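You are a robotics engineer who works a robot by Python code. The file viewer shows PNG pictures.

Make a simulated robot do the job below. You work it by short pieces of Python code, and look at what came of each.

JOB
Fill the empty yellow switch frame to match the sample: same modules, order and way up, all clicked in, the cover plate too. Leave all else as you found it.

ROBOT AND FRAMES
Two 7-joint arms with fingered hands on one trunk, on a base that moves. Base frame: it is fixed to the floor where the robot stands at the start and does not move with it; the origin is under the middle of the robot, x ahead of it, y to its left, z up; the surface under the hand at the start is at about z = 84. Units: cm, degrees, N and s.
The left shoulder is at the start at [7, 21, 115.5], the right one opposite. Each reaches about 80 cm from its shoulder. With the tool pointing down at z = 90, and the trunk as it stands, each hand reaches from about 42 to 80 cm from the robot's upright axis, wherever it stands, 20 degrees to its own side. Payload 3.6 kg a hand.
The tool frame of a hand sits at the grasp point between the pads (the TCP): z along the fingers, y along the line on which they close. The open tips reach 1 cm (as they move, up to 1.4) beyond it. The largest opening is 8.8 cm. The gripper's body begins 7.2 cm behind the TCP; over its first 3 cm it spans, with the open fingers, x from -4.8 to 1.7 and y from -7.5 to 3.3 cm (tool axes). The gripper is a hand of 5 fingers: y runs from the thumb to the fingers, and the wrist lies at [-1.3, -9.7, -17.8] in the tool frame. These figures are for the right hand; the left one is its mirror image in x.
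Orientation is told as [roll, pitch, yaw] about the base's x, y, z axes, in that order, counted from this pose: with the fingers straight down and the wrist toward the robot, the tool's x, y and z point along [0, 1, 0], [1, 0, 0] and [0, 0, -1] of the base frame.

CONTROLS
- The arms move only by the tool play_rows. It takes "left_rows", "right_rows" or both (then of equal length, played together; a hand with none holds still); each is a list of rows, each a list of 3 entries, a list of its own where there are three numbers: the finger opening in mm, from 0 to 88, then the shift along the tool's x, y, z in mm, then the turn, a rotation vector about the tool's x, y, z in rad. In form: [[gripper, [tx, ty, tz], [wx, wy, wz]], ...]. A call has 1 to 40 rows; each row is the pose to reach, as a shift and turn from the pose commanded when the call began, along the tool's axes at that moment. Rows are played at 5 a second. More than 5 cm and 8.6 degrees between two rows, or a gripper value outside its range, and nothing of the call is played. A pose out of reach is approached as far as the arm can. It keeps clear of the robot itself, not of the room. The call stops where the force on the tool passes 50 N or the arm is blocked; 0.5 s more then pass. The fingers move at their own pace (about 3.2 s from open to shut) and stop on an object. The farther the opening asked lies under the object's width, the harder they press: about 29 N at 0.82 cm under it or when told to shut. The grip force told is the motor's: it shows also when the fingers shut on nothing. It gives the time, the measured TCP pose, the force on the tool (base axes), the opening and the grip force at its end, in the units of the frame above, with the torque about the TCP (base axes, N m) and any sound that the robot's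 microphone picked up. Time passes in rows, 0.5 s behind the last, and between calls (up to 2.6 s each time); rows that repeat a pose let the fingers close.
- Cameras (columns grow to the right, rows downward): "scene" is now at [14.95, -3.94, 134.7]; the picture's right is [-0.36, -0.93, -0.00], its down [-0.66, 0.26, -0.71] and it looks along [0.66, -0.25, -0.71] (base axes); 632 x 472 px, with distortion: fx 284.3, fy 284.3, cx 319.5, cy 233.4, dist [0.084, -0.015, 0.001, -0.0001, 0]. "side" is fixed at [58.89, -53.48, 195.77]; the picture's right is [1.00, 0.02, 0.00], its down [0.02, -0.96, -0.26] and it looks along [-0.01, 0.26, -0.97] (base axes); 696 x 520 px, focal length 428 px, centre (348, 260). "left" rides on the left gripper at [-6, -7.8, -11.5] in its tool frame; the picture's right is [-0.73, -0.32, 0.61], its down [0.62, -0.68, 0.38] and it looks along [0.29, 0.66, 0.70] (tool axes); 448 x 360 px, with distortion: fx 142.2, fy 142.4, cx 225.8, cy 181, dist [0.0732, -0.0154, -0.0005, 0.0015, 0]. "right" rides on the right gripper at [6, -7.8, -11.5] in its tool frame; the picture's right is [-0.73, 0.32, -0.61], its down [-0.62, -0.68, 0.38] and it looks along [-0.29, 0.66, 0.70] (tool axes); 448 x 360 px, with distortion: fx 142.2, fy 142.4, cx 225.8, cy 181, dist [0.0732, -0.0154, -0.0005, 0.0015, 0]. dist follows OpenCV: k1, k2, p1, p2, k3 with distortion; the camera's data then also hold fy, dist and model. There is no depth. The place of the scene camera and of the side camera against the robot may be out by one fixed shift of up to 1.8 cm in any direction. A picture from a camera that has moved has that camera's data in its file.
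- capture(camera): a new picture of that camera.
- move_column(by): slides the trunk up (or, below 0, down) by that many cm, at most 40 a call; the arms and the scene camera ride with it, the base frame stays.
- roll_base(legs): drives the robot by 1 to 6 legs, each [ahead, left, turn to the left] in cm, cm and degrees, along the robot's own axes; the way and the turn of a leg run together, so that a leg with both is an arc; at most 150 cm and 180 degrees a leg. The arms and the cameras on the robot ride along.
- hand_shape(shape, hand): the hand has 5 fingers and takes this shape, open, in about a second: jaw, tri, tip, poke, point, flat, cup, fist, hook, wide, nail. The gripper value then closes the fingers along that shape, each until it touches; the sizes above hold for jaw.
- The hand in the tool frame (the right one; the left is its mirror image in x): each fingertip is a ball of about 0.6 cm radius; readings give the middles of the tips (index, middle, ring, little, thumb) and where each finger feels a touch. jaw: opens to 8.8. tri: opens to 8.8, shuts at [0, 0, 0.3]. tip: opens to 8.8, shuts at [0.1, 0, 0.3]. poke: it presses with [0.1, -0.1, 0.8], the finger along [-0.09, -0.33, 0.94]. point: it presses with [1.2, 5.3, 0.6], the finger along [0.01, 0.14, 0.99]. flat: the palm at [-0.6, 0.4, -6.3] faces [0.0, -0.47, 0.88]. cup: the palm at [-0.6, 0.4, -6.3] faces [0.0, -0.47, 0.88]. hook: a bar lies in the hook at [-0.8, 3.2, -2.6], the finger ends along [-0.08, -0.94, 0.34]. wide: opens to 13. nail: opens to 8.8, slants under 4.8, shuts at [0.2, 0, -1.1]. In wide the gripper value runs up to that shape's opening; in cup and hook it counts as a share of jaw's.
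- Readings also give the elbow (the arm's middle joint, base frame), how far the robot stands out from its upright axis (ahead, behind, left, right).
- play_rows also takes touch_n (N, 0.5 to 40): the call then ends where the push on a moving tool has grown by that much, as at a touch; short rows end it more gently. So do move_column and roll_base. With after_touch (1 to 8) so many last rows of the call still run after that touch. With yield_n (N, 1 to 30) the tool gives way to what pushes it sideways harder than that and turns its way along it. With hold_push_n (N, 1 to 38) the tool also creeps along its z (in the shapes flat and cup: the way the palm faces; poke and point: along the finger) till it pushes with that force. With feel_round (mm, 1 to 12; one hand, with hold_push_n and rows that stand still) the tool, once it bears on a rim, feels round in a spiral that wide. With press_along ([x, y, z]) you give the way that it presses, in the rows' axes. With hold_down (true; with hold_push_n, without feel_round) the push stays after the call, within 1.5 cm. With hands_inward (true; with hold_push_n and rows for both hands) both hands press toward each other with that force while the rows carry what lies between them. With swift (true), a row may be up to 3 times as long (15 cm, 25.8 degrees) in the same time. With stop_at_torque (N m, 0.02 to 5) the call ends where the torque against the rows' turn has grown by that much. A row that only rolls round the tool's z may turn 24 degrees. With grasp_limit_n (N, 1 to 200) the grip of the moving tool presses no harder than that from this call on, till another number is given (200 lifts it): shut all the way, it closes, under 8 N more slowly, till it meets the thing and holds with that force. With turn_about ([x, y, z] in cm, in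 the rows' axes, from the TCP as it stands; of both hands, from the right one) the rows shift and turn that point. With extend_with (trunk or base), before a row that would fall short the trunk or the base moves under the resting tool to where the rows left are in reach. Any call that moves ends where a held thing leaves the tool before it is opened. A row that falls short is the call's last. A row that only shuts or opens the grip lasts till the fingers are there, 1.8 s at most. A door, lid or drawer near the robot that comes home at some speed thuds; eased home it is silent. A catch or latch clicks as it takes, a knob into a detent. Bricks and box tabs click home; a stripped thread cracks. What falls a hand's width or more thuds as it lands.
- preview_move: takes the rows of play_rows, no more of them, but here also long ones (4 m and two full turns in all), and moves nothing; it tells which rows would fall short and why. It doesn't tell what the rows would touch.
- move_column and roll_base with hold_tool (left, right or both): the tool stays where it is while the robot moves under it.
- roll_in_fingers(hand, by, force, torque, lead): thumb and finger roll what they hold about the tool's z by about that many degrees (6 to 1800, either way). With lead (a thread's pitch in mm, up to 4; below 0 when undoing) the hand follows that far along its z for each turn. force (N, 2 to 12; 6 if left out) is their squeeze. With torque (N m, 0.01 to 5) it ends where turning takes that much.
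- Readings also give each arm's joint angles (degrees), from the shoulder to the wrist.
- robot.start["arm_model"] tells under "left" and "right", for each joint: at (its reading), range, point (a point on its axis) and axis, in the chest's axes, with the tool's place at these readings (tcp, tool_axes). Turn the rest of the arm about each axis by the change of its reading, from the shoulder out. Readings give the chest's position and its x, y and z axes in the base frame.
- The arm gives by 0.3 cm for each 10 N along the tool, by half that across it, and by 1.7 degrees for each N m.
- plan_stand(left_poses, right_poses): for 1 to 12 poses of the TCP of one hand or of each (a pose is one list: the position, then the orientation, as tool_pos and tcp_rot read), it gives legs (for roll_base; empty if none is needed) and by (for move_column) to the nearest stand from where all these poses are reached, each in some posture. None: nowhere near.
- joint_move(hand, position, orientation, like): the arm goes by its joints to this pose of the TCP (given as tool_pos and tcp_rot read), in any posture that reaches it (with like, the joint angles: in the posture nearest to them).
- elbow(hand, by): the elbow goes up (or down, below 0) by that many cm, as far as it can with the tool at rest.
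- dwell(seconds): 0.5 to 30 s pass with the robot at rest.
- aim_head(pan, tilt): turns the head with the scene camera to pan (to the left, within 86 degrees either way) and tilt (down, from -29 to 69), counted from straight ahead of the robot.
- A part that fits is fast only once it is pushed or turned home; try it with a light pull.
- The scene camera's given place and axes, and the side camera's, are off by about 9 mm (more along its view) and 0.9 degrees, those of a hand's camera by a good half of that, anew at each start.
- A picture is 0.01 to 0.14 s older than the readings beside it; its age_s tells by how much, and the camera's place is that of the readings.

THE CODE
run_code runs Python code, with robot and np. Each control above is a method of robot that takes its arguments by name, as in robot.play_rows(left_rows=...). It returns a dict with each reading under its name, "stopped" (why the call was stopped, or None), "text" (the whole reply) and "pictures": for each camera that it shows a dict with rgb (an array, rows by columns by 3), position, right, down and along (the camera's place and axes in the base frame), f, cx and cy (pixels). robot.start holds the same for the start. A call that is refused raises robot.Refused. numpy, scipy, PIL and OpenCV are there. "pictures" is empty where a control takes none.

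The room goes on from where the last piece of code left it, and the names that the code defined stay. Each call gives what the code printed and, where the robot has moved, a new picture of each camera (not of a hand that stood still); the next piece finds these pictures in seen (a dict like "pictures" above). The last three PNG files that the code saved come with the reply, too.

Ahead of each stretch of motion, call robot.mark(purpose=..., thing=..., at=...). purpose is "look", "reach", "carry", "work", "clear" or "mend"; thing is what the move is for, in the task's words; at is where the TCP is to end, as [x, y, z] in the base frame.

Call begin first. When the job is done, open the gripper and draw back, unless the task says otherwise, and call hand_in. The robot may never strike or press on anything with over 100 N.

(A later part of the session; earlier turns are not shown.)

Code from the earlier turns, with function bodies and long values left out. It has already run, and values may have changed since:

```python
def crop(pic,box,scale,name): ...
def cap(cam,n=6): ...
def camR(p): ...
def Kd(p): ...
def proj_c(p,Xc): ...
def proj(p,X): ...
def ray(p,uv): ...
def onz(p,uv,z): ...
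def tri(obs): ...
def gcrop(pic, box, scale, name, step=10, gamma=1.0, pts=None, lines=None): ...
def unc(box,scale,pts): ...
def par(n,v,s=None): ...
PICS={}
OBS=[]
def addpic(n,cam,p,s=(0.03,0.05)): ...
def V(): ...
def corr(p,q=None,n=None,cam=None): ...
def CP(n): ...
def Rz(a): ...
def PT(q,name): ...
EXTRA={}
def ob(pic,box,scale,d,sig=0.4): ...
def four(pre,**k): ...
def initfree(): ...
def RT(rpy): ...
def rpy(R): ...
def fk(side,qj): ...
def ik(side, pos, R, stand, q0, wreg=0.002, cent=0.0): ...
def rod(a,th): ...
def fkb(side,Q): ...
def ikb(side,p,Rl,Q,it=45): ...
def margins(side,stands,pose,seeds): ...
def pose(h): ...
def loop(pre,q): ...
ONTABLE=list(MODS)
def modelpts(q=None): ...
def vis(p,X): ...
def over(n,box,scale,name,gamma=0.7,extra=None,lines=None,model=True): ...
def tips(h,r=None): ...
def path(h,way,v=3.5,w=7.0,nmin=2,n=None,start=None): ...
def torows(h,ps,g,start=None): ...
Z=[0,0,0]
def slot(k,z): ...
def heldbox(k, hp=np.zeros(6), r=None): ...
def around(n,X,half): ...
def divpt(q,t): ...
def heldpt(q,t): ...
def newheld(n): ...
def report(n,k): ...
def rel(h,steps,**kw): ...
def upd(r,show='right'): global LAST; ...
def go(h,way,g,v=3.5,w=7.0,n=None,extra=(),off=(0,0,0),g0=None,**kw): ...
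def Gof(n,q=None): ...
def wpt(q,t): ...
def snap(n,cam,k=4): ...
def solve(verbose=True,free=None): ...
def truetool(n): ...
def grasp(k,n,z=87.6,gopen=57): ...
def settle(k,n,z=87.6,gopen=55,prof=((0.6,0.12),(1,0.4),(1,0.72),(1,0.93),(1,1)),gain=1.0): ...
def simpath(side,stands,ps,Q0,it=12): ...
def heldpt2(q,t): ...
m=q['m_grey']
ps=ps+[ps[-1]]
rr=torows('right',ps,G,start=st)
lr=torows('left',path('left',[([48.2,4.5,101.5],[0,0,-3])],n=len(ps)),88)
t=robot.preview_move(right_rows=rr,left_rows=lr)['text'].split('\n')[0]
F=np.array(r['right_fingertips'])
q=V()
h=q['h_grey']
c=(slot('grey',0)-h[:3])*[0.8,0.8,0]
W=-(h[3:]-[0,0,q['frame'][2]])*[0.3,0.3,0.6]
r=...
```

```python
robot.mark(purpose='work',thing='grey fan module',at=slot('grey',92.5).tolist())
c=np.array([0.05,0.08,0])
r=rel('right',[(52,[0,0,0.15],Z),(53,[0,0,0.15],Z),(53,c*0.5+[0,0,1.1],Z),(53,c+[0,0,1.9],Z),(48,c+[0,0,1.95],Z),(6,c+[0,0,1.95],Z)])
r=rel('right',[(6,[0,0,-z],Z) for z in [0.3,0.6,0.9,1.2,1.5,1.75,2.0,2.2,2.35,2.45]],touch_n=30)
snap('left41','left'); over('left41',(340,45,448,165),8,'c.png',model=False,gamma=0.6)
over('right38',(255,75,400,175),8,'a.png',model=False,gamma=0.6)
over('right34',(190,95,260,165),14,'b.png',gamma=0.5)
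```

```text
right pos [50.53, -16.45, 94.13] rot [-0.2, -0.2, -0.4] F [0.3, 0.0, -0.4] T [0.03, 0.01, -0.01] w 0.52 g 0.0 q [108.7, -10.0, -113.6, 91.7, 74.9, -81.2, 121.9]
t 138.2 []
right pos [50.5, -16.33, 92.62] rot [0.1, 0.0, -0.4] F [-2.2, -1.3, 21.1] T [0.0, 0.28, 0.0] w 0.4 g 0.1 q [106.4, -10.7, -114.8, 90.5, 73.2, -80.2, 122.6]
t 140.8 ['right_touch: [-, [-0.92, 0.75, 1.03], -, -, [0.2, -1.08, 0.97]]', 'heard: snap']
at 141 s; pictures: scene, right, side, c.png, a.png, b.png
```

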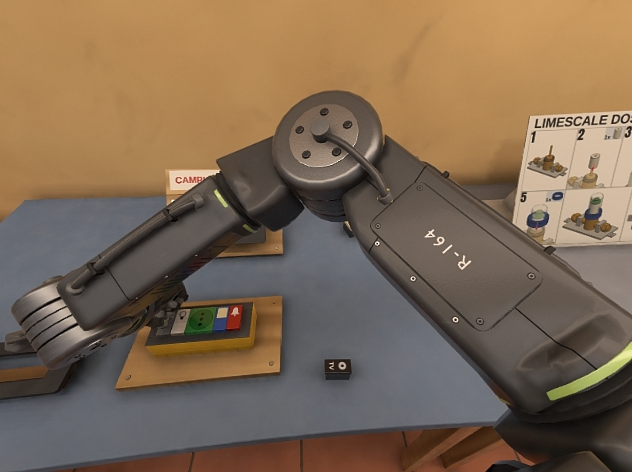

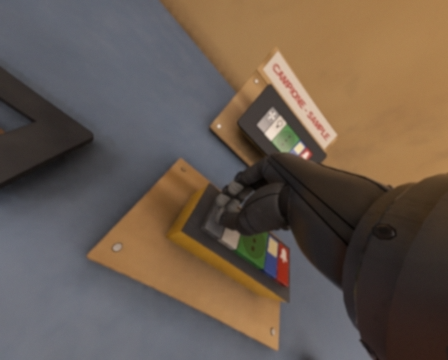

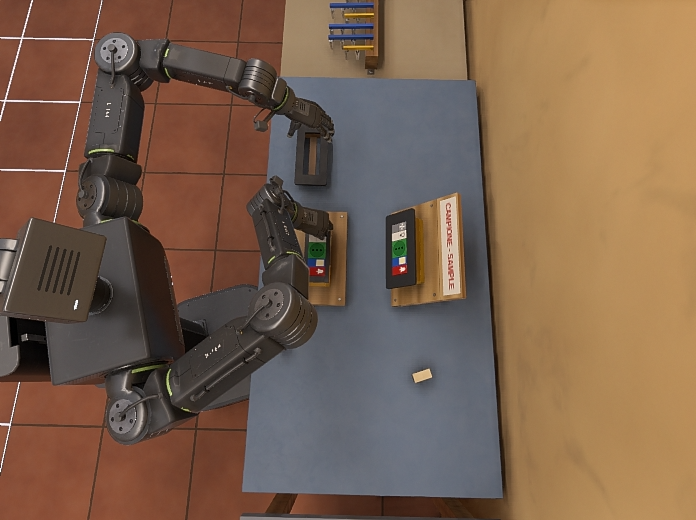

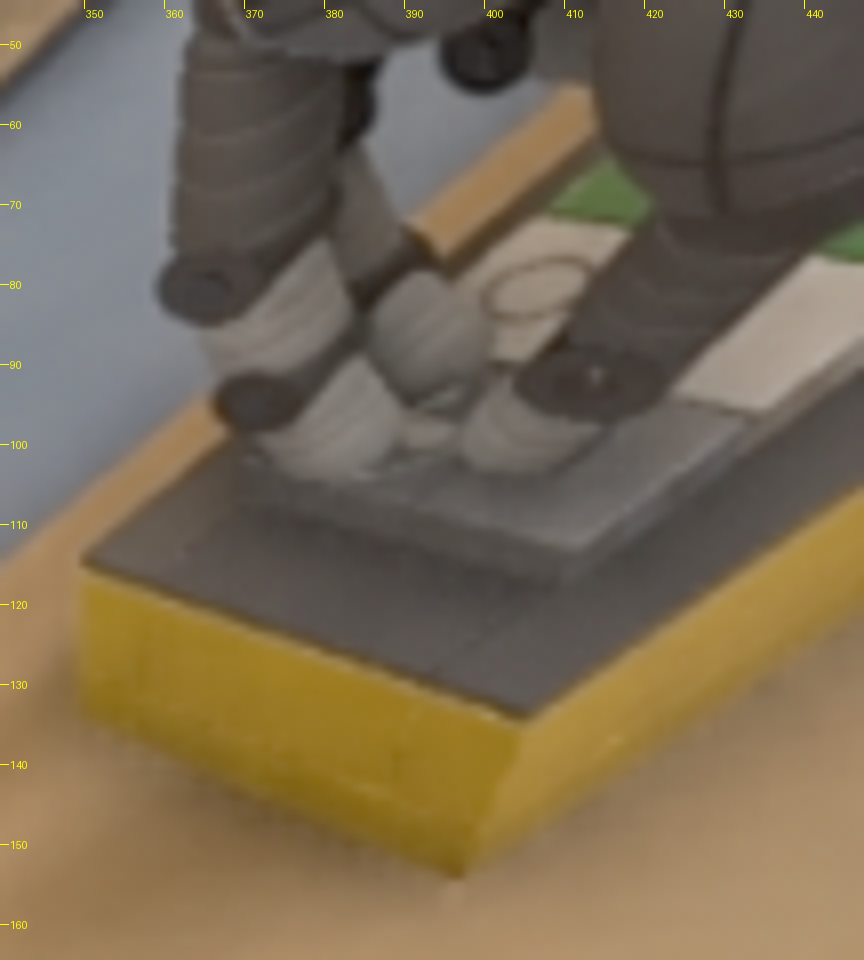

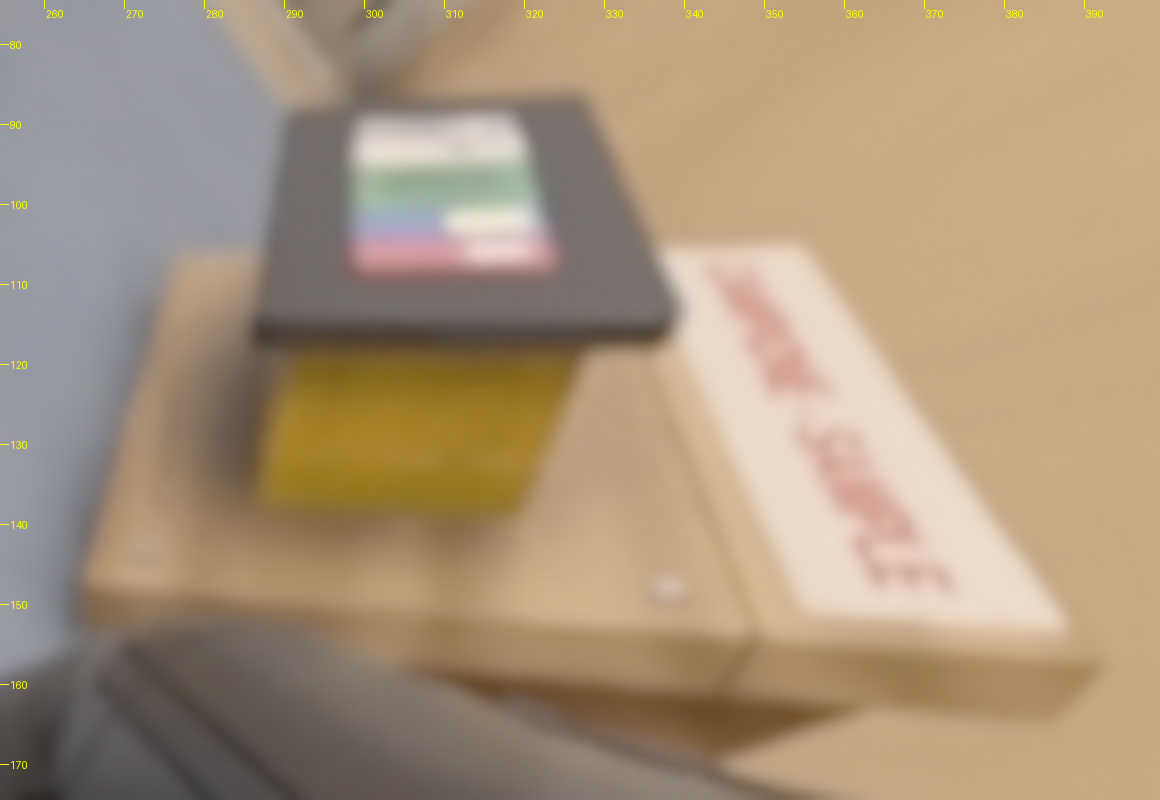

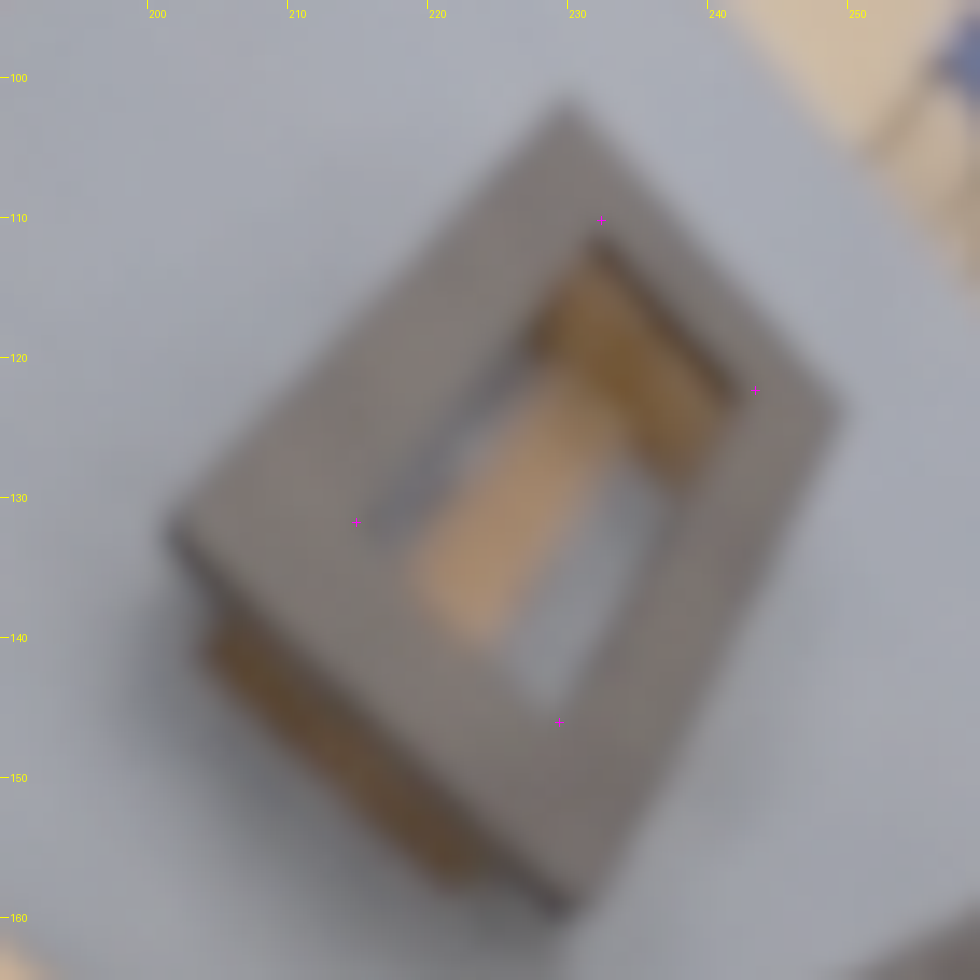

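```python
q=V(); c=q['cover']; p0,R0=pose('right'); st=(p0+[0,-0.1,-0.9],R0)
ps=path('right',[(p0+[0.1,-0.7,2.4],[0,0,1]),([53,-42,97],[0,0,60])],start=st)
rr=torows('right',ps,6,start=st)
lr=torows('left',path('left',[([c[0],c[1],92],[0,0,c[2]])],n=len(ps)),88)
t=robot.preview_move(right_rows=rr,left_rows=lr)['text'].split('\n')[0]; print(t)
if 'short' not in t:
    robot.mark(purpose='reach',thing='cover plate',at=[float(c[0]),float(c[1]),86.6])
    r=upd(robot.play_rows(right_rows=rr,left_rows=lr),['left','right'])
    r=upd(robot.hand_shape(shape='wide',hand='left'),'left'); print(r['left_fingertips'])
    snap('right42','right'); snap('left42','left'); snap('scene42','scene'); snap('side42','side')
    over('left42',(170,120,340,300),7,'a.png',extra=tips('left'),gamma=0.55)
    over('right42',(140,30,260,160),9,'b.png',gamma=0.6)
```

```text
every row is in reach
left pos [47.59, 8.1, 91.89] rot [0.0, 0.1, -0.2] F [0.1, -0.6, 0.1] T [0.0, 0.03, 0.03] w 8.77 g 0.0 q [104.5, 78.5, -117.2, 106.0, -99.4, 40.3, -166.2]
right pos [53.12, -41.82, 97.18] rot [-0.1, 0.0, 60.5] F [0.3, -1.0, 0.3] T [-0.04, -0.01, -0.02] w 0.65 g 0.1 q [119.1, 59.5, -123.8, 135.6, 69.6, -43.4, 41.9]
t 143.7 []
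left pos [47.58, 8.13, 91.88] rot [0.0, 0.0, -0.2] F [-0.7, -0.2, -0.7] T [0.0, 0.01, -0.03] w 12.84 g 0.1 q [104.5, 78.6, -117.3, 106.0, -99.4, 40.3, -166.2]
t 144.6 []
[[-0.52, 6.85, -1.11], [0.88, 6.94, -1.01], [2.24, 6.81, -1.1], [3.75, 6.21, -2.79], [0.05, -6.99, -1.13]]
at 145 s; pictures: scene, right, left, side, a.png, b.png
```

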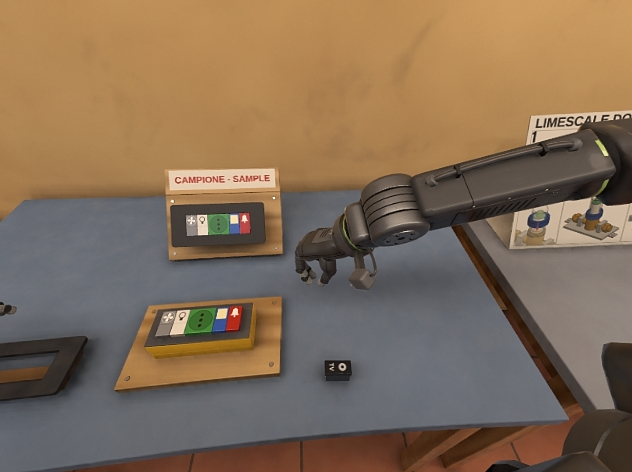

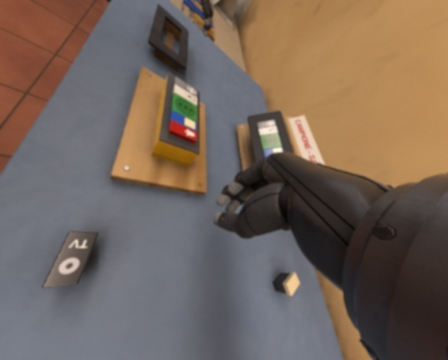

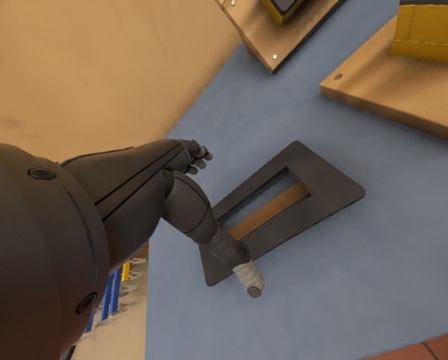

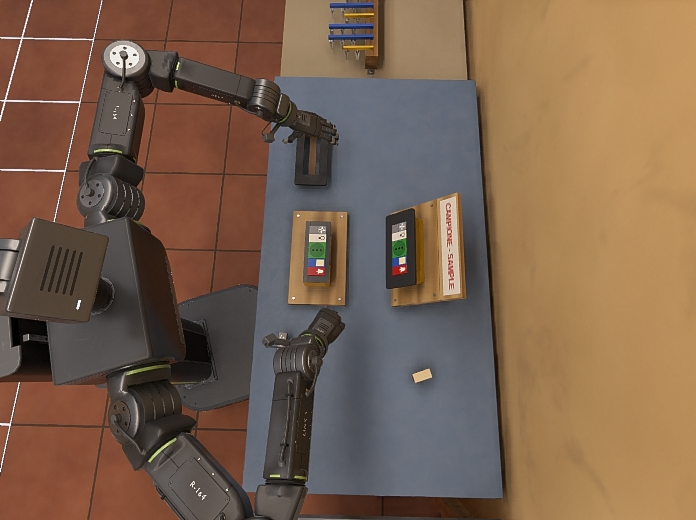

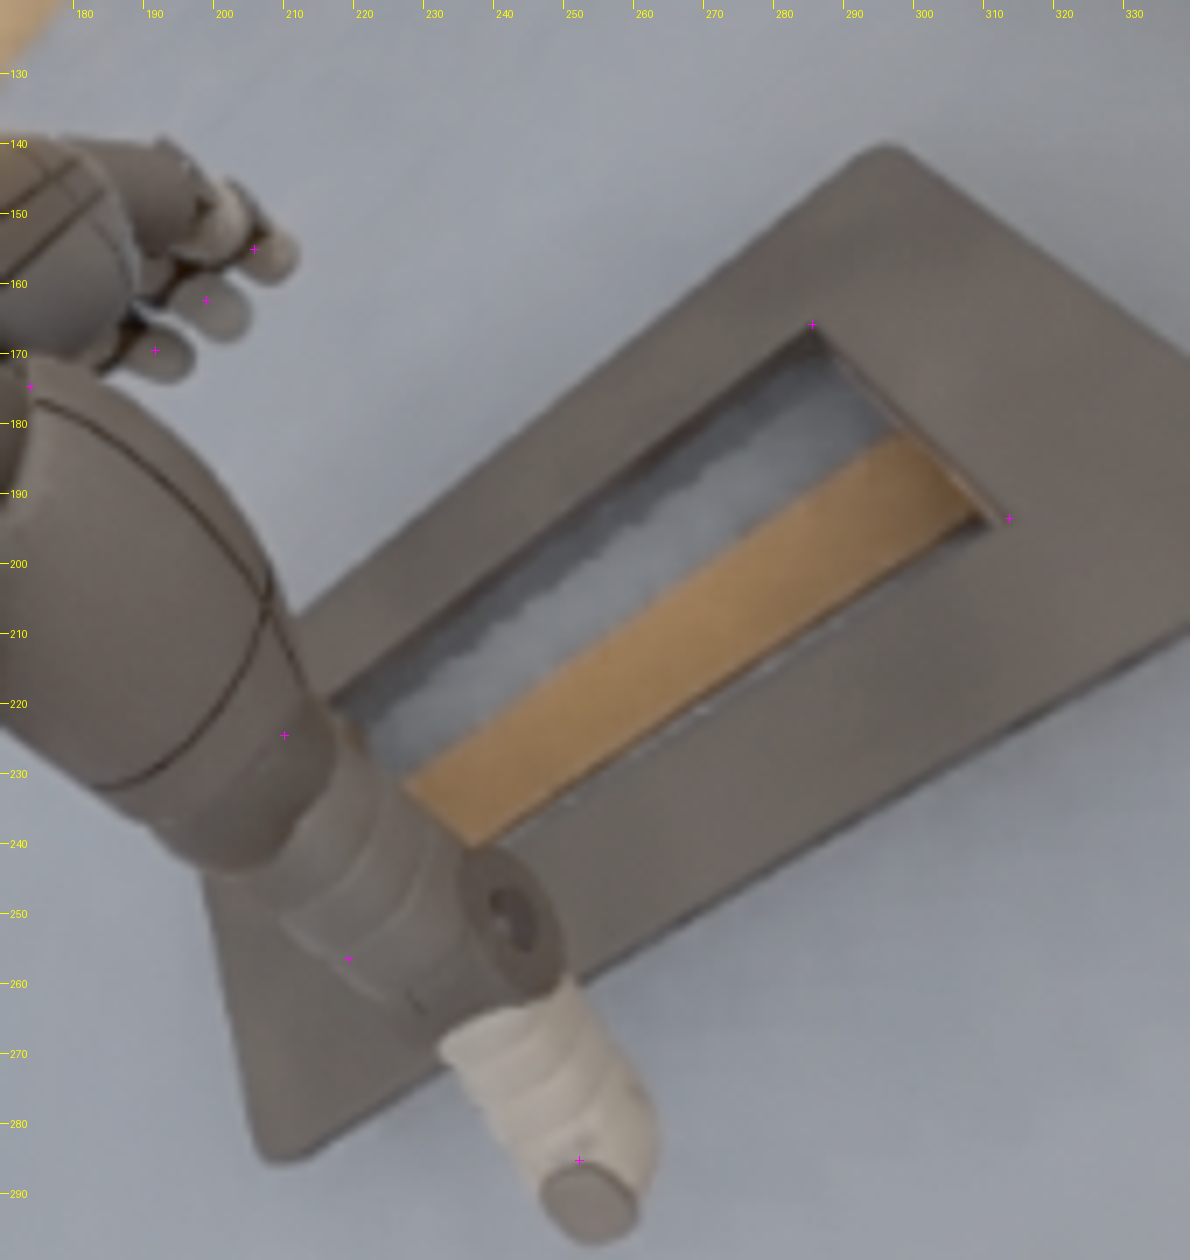

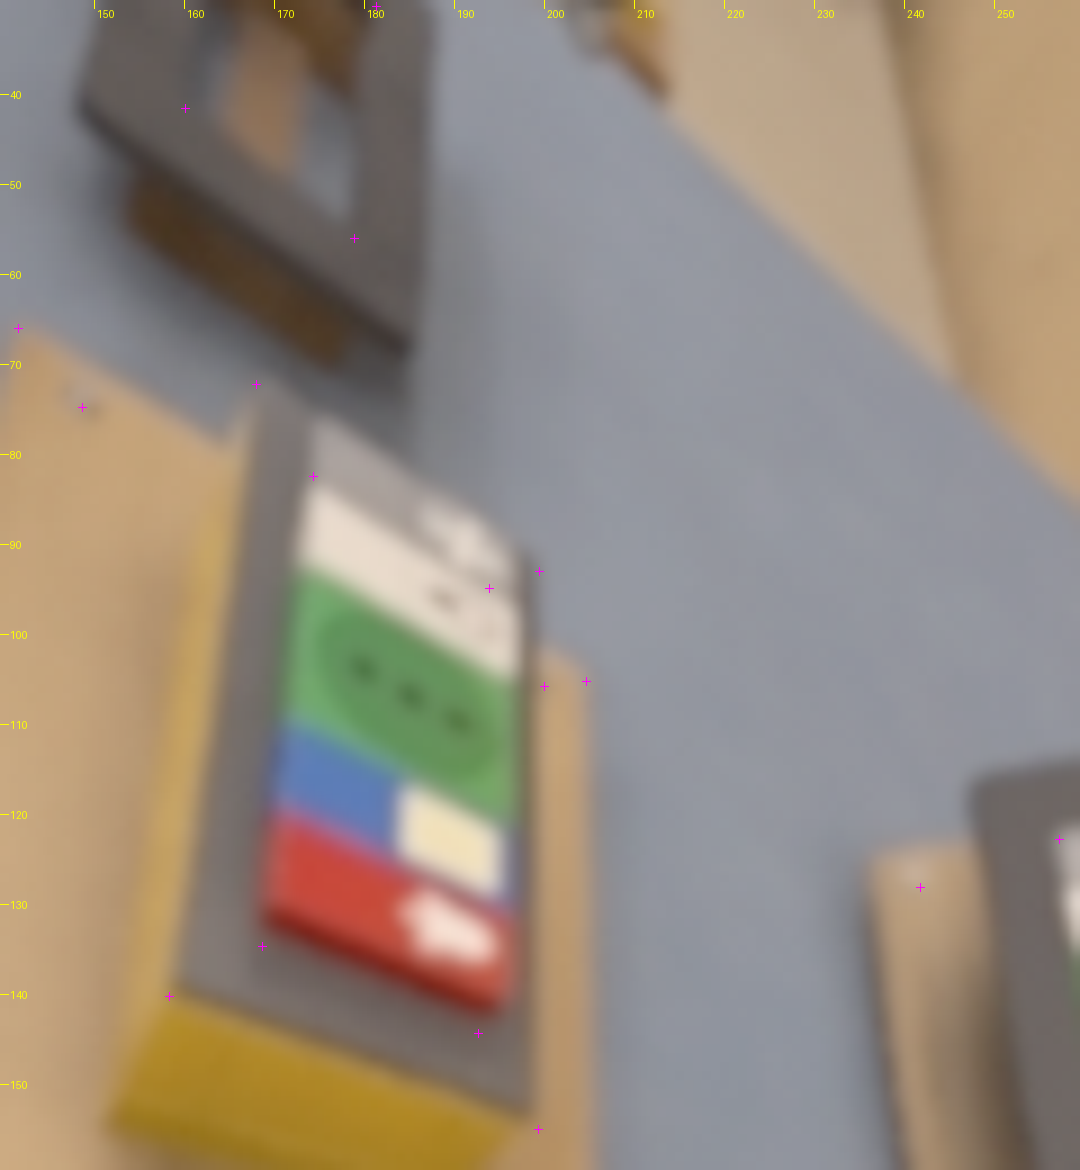

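```python
print(V()['cz'],V()['cover'])
r=go('left',[([c[0],c[1],86.7],[0,0,c[2]])],102,v=1.6); print(r['left_fingertips'])
snap('left43','left'); snap('right43','right')
over('left43',(170,100,400,290),5,'a.png',extra=tips('left'),gamma=0.55)
over('right43',(135,0,215,80),12,'b.png',extra=tips('left'),gamma=0.55)
```

```text
[86.89637513] [47.58761487  7.93439757 -0.28316391]
left pos [47.56, 7.85, 86.82] rot [0.0, 0.0, -0.2] F [0.0, 0.3, -0.8] T [-0.03, 0.01, 0.01] w 10.12 g 0.1 q [97.7, 76.1, -119.2, 103.6, -104.7, 32.3, -162.5]
t 146.2 []
[[-0.46, 5.6, -0.04], [0.84, 5.71, 0.0], [2.31, 5.68, -0.38], [3.59, 5.51, -2.12], [0.0, -5.57, -0.15]]
at 146 s; pictures: scene, left, side, a.png, b.png
```

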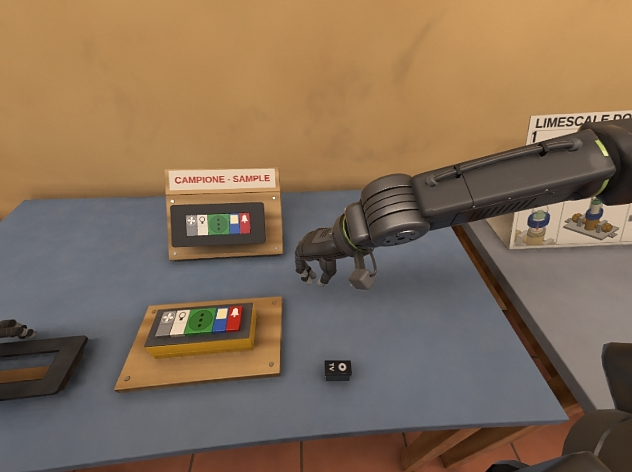

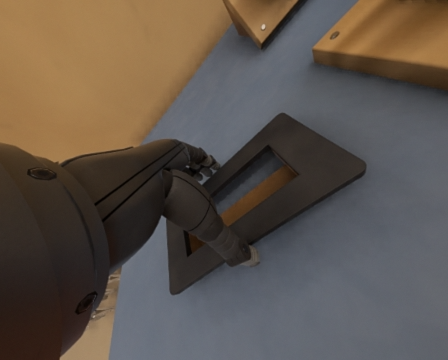

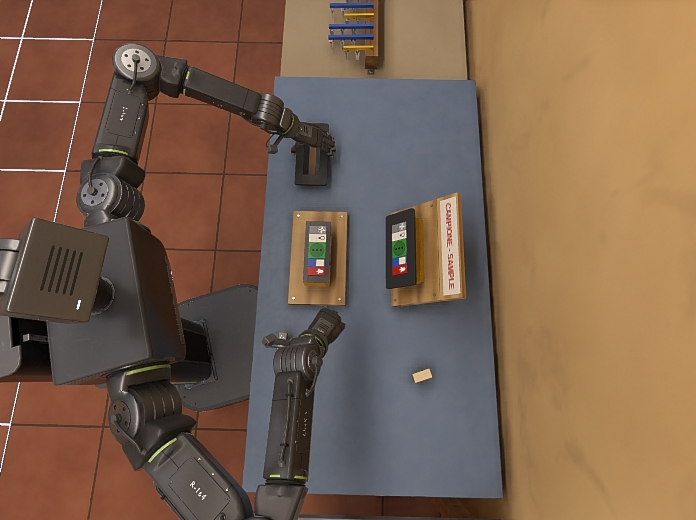

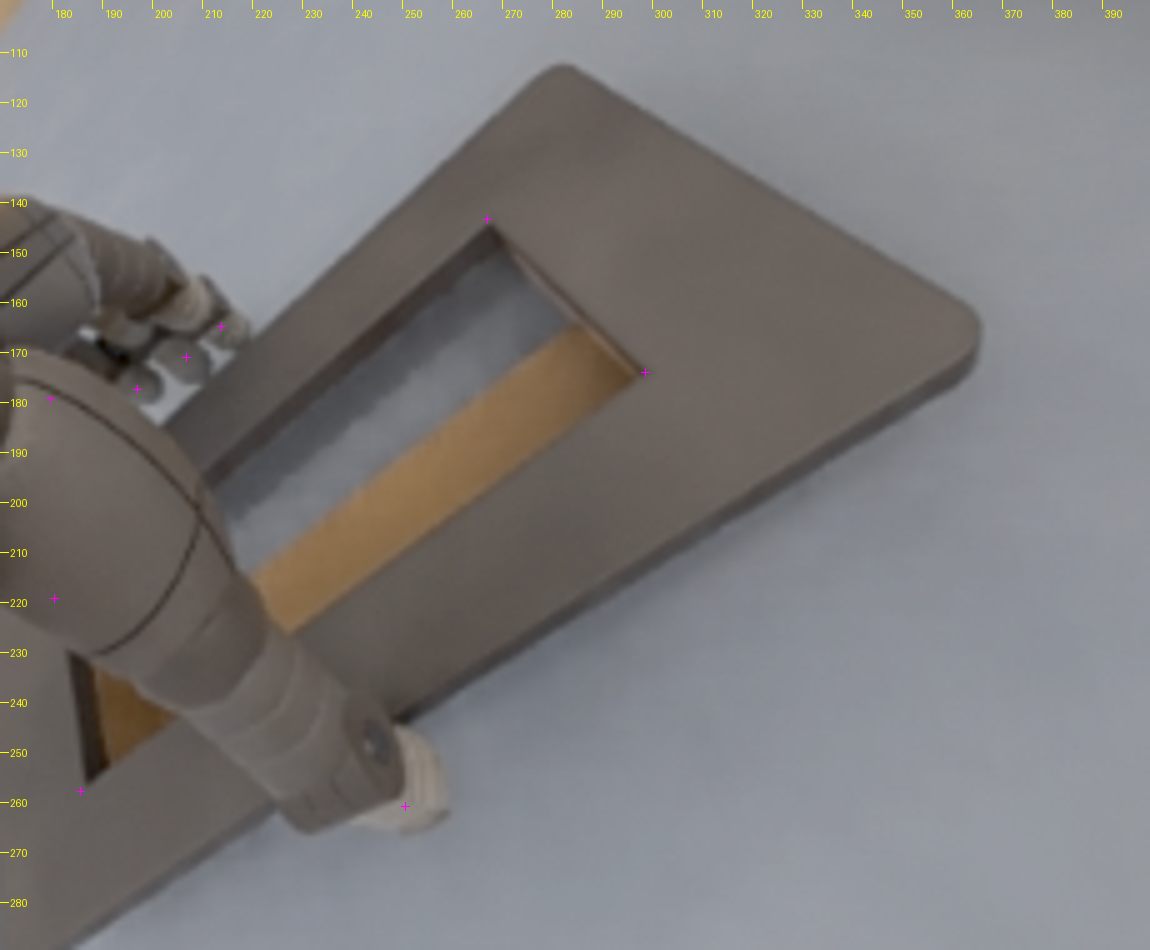

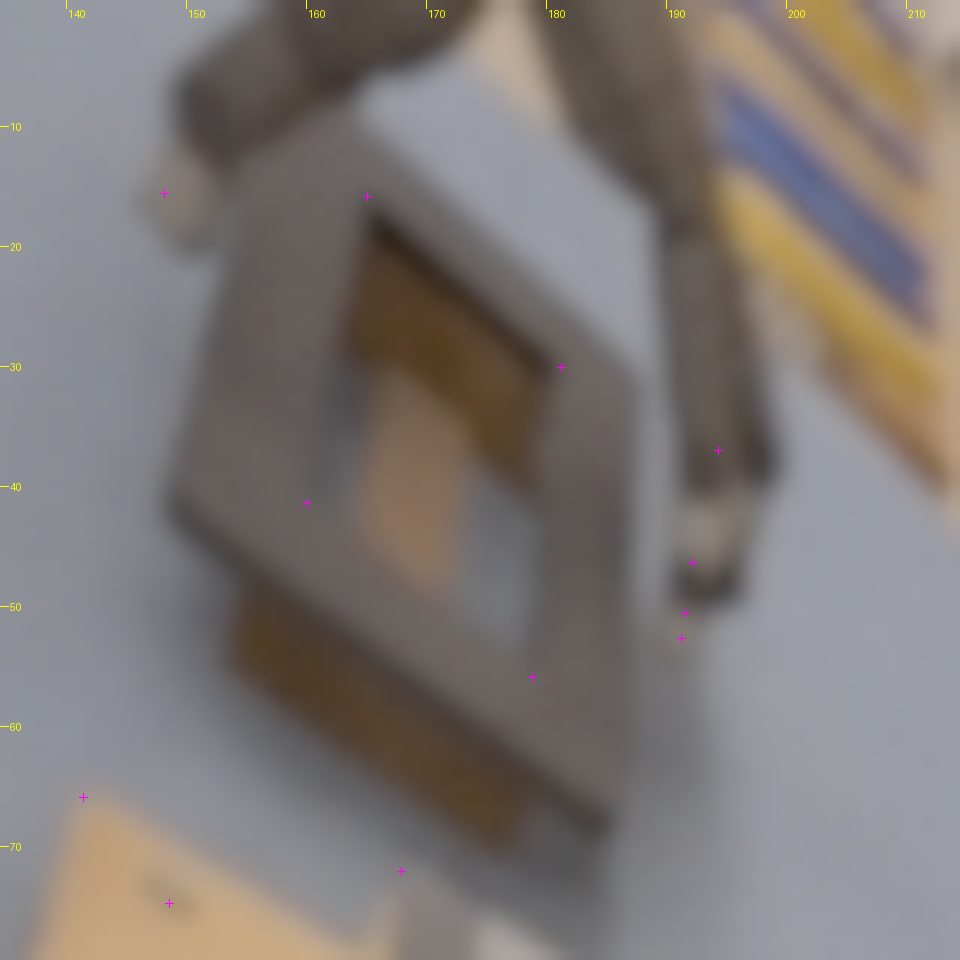

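```python
par('ct',0.7,0.3)
EXTRA['cinb']=lambda q,t: PT(q,'cin:'+t[1])-[0,0,q['ct'][0]]
ob('left43',(170,100),5,{**four('cin',FR=(491,220),NR=(643,373),NL=(86,788)),**four('cinb',FR=(497,245),NL=(110,764))},0.4)
ob('left42',(170,120),7,four('cin',FR=(812,326),NR=(1008,519)),0.4)
def blob(n,uv,r=5,dark=False):
    g=PICS[n]['f32'].mean(2); u,v=int(round(uv[0])),int(round(uv[1])); w=g[v-r:v+r+1,u-r:u+r+1]; d=np.abs(w-np.median(w)); d[d<0.35*d.max()]=0
    yy,xx=np.mgrid[v-r:v+r+1,u-r:u+r+1]; return np.array([(xx*d).sum(),(yy*d).sum()])/d.sum()
over('left43',(245,10,365,80),9,'a.png',gamma=0.7)
over('left42',(255,0,448,110),6,'b.png',gamma=0.7)
solve(False); q=V(); print(q['cz'],q['ct'],q['cover'],q['cin'],truetool('left43')[0],rpy(truetool('left43')[1]))
```

```text
[86.8703809] [0.66510302] [47.59597015  7.93895101 -0.30854125] [2.27094585 6.64739183] [47.44376038  7.84299514 86.97291261] [-0.08266077  0.01965484 -0.09308364]
at 146 s; pictures: a.png, b.png
```

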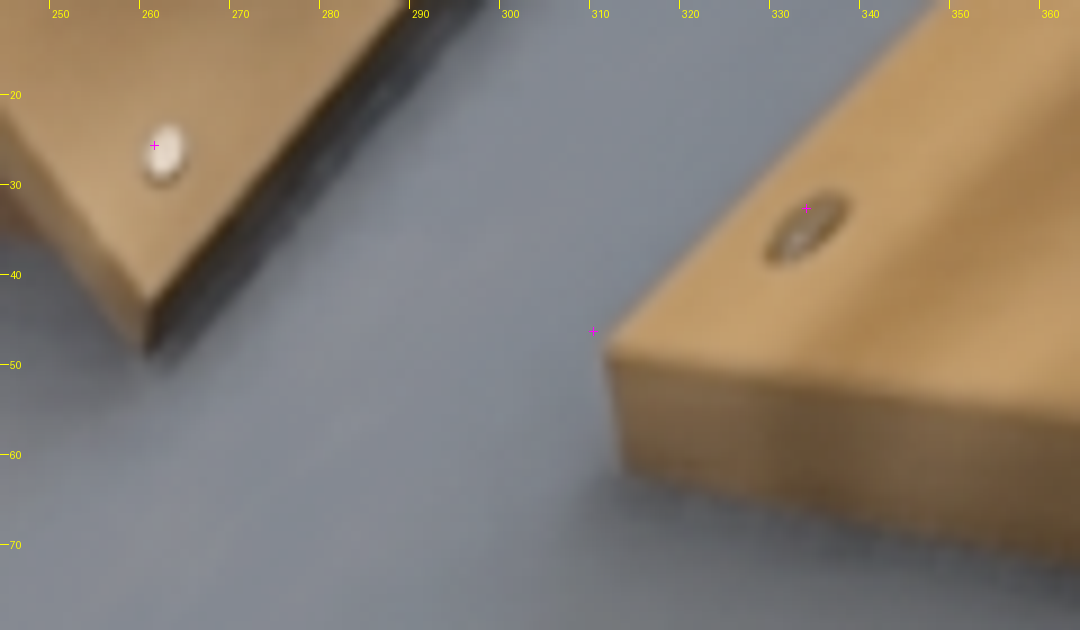

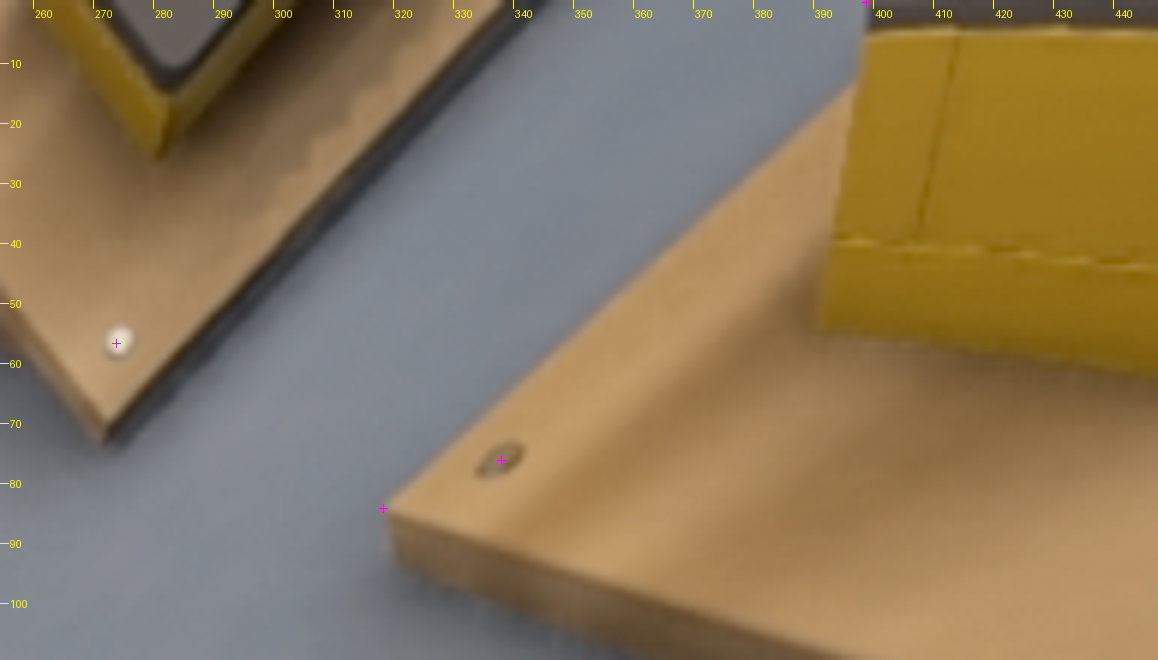

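```python
ob('left43',(245,10),9,{'free:sBL':(165,151),'screw:FL':(808,227),'board:FL':(599,349),'boardb:FL':(622,470)},0.4)
ob('left42',(255,0),6,{'free:sBL':(119,340),'screw:FL':(501,459),'board:FL':(384,509),'boardb:FL':(396,560)},0.4)
solve(False); q=V(); p,R=truetool('left43'); c=q['cover']; d=np.array([c[0],c[1],q['cz'][0]-0.24])-p; print(d,rpy(R),q['cz'])
r=rel('left',[(100,d,Z),(100,d,Z),(72,d,Z),(72,d,Z)],grasp_limit_n=12); print(r['left_fingertips'])
snap('left44','left'); snap('right44','right')
over('left44',(170,100,400,290),5,'a.png',gamma=0.55)
over('right44',(135,0,215,80),10,'b.png',gamma=0.55)
```

```text
[ 0.1377374   0.07868188 -0.32058496] [-0.12802329 -0.0751109   0.03453653] [86.92413856]
left pos [47.67, 7.91, 86.62] rot [0.1, 0.1, -0.2] F [0.5, 0.1, 3.0] T [0.03, 0.12, 0.02] w 8.69 g 12.1 q [97.4, 75.7, -119.2, 103.1, -104.5, 32.1, -162.7]
t 148.0 ['left_mean force: [0.09, 0.07, 0.81]', 'left_touch: [[-0.62, 4.33, -0.7], [0.91, 4.39, 0.19], [2.32, 4.45, 0.11], -, [-0.03, -4.55, -0.63]]', 'right_mean force: [-0.16, -0.01, -0.12]']
[[-0.46, 4.88, 0.17], [0.98, 4.67, 0.27], [2.34, 4.81, 0.07], [3.62, 4.17, -1.31], [0.05, -5.17, 0.1]]
at 148 s; pictures: scene, left, side, a.png, b.png
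```

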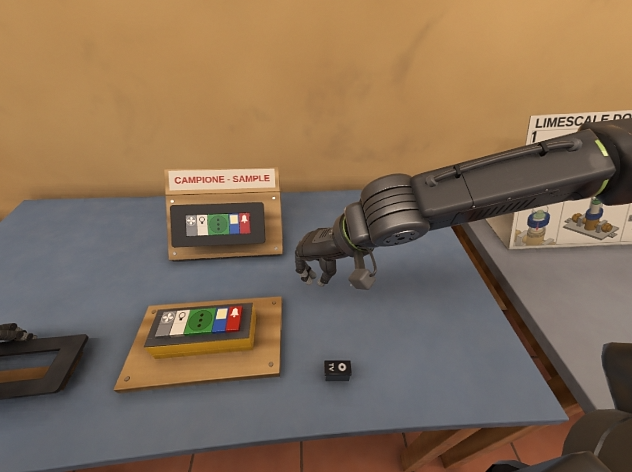

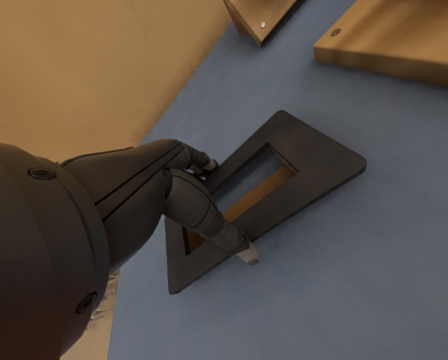

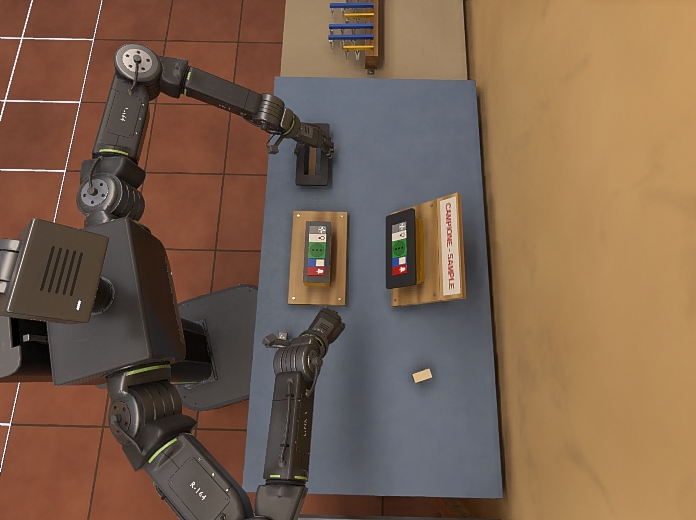

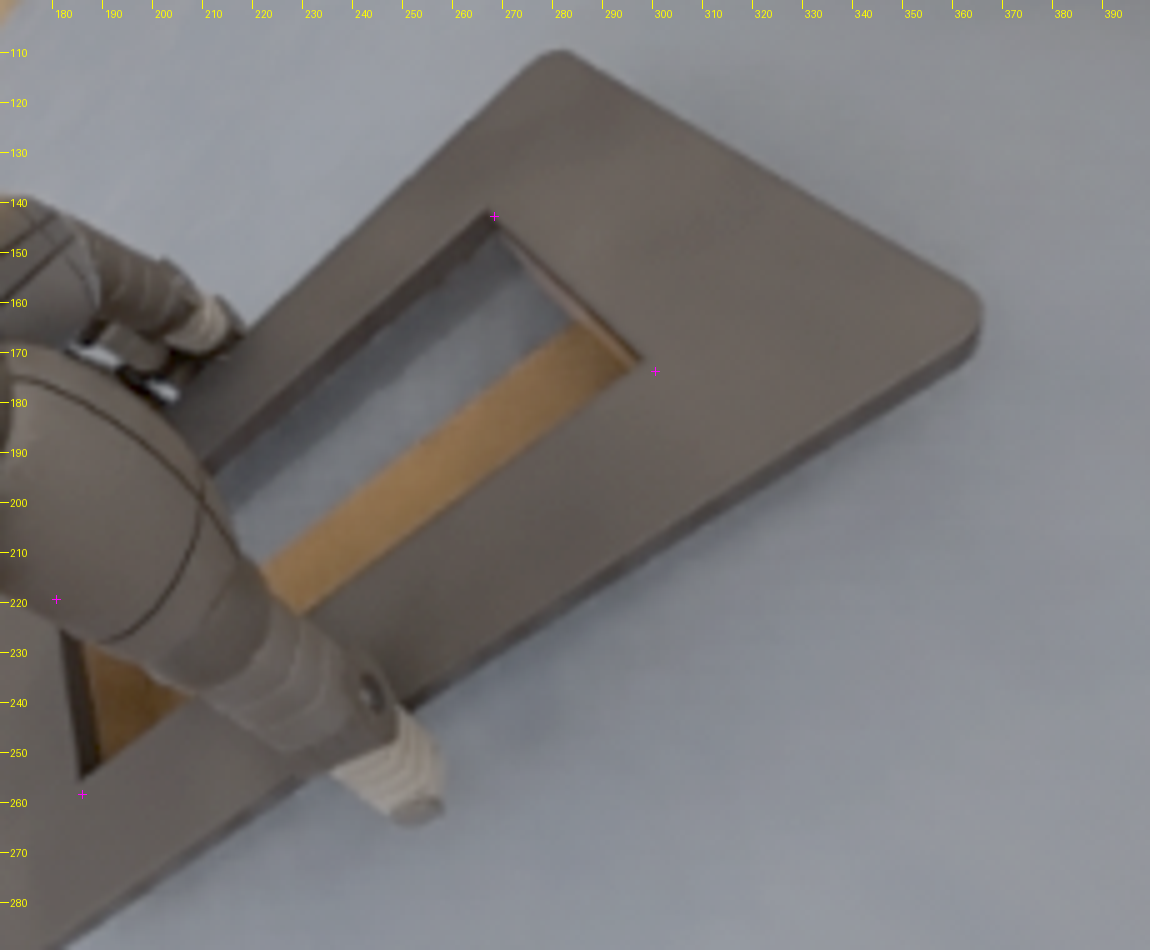

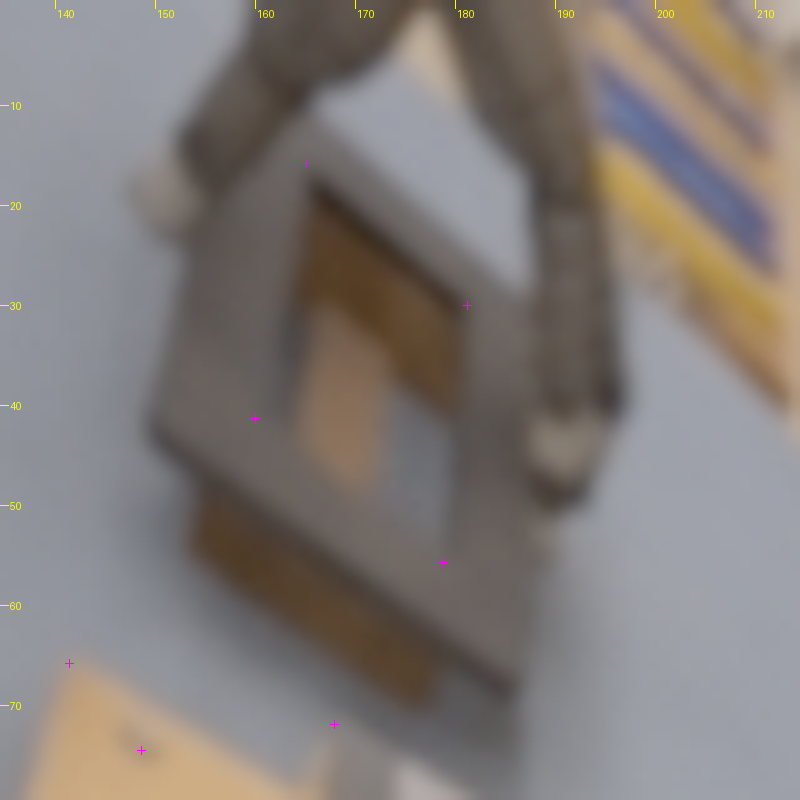

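```python
f=V()['frame']
robot.mark(purpose='carry',thing='cover plate',at=[float(f[0]),float(f[1]),91.0])
r=rel('left',[(72,[0,0,z],Z) for z in [0.25,0.8,1.5,2.0]]); print(r['left_fingertips'])
snap('left45','left'); snap('right45','right'); snap('scene45','scene')
over('left45',(160,100,400,305),5,'a.png',gamma=0.55)
over('right45',(135,0,215,80),10,'b.png',gamma=0.55)
over('scene45',(0,310,110,410),9,'c.png',gamma=0.55)
```

```text
left pos [47.78, 7.87, 88.44] rot [0.0, 0.1, -0.2] F [-0.3, -0.4, -0.8] T [0.03, 0.01, -0.02] w 8.77 g 12.4 q [99.1, 76.7, -117.8, 104.4, -103.2, 35.0, -163.5]
t 149.3 ['left_touch: [[-0.56, 4.42, -0.73], [0.89, 4.4, 0.14], [2.25, 4.44, 0.05], -, [-0.07, -4.44, -0.47]]']
[[-0.46, 4.88, 0.17], [0.94, 4.79, 0.34], [2.3, 4.8, -0.03], [3.62, 4.17, -1.31], [0.03, -5.02, 0.08]]
at 149 s; pictures: scene, left, side, a.png, b.png, c.png
```

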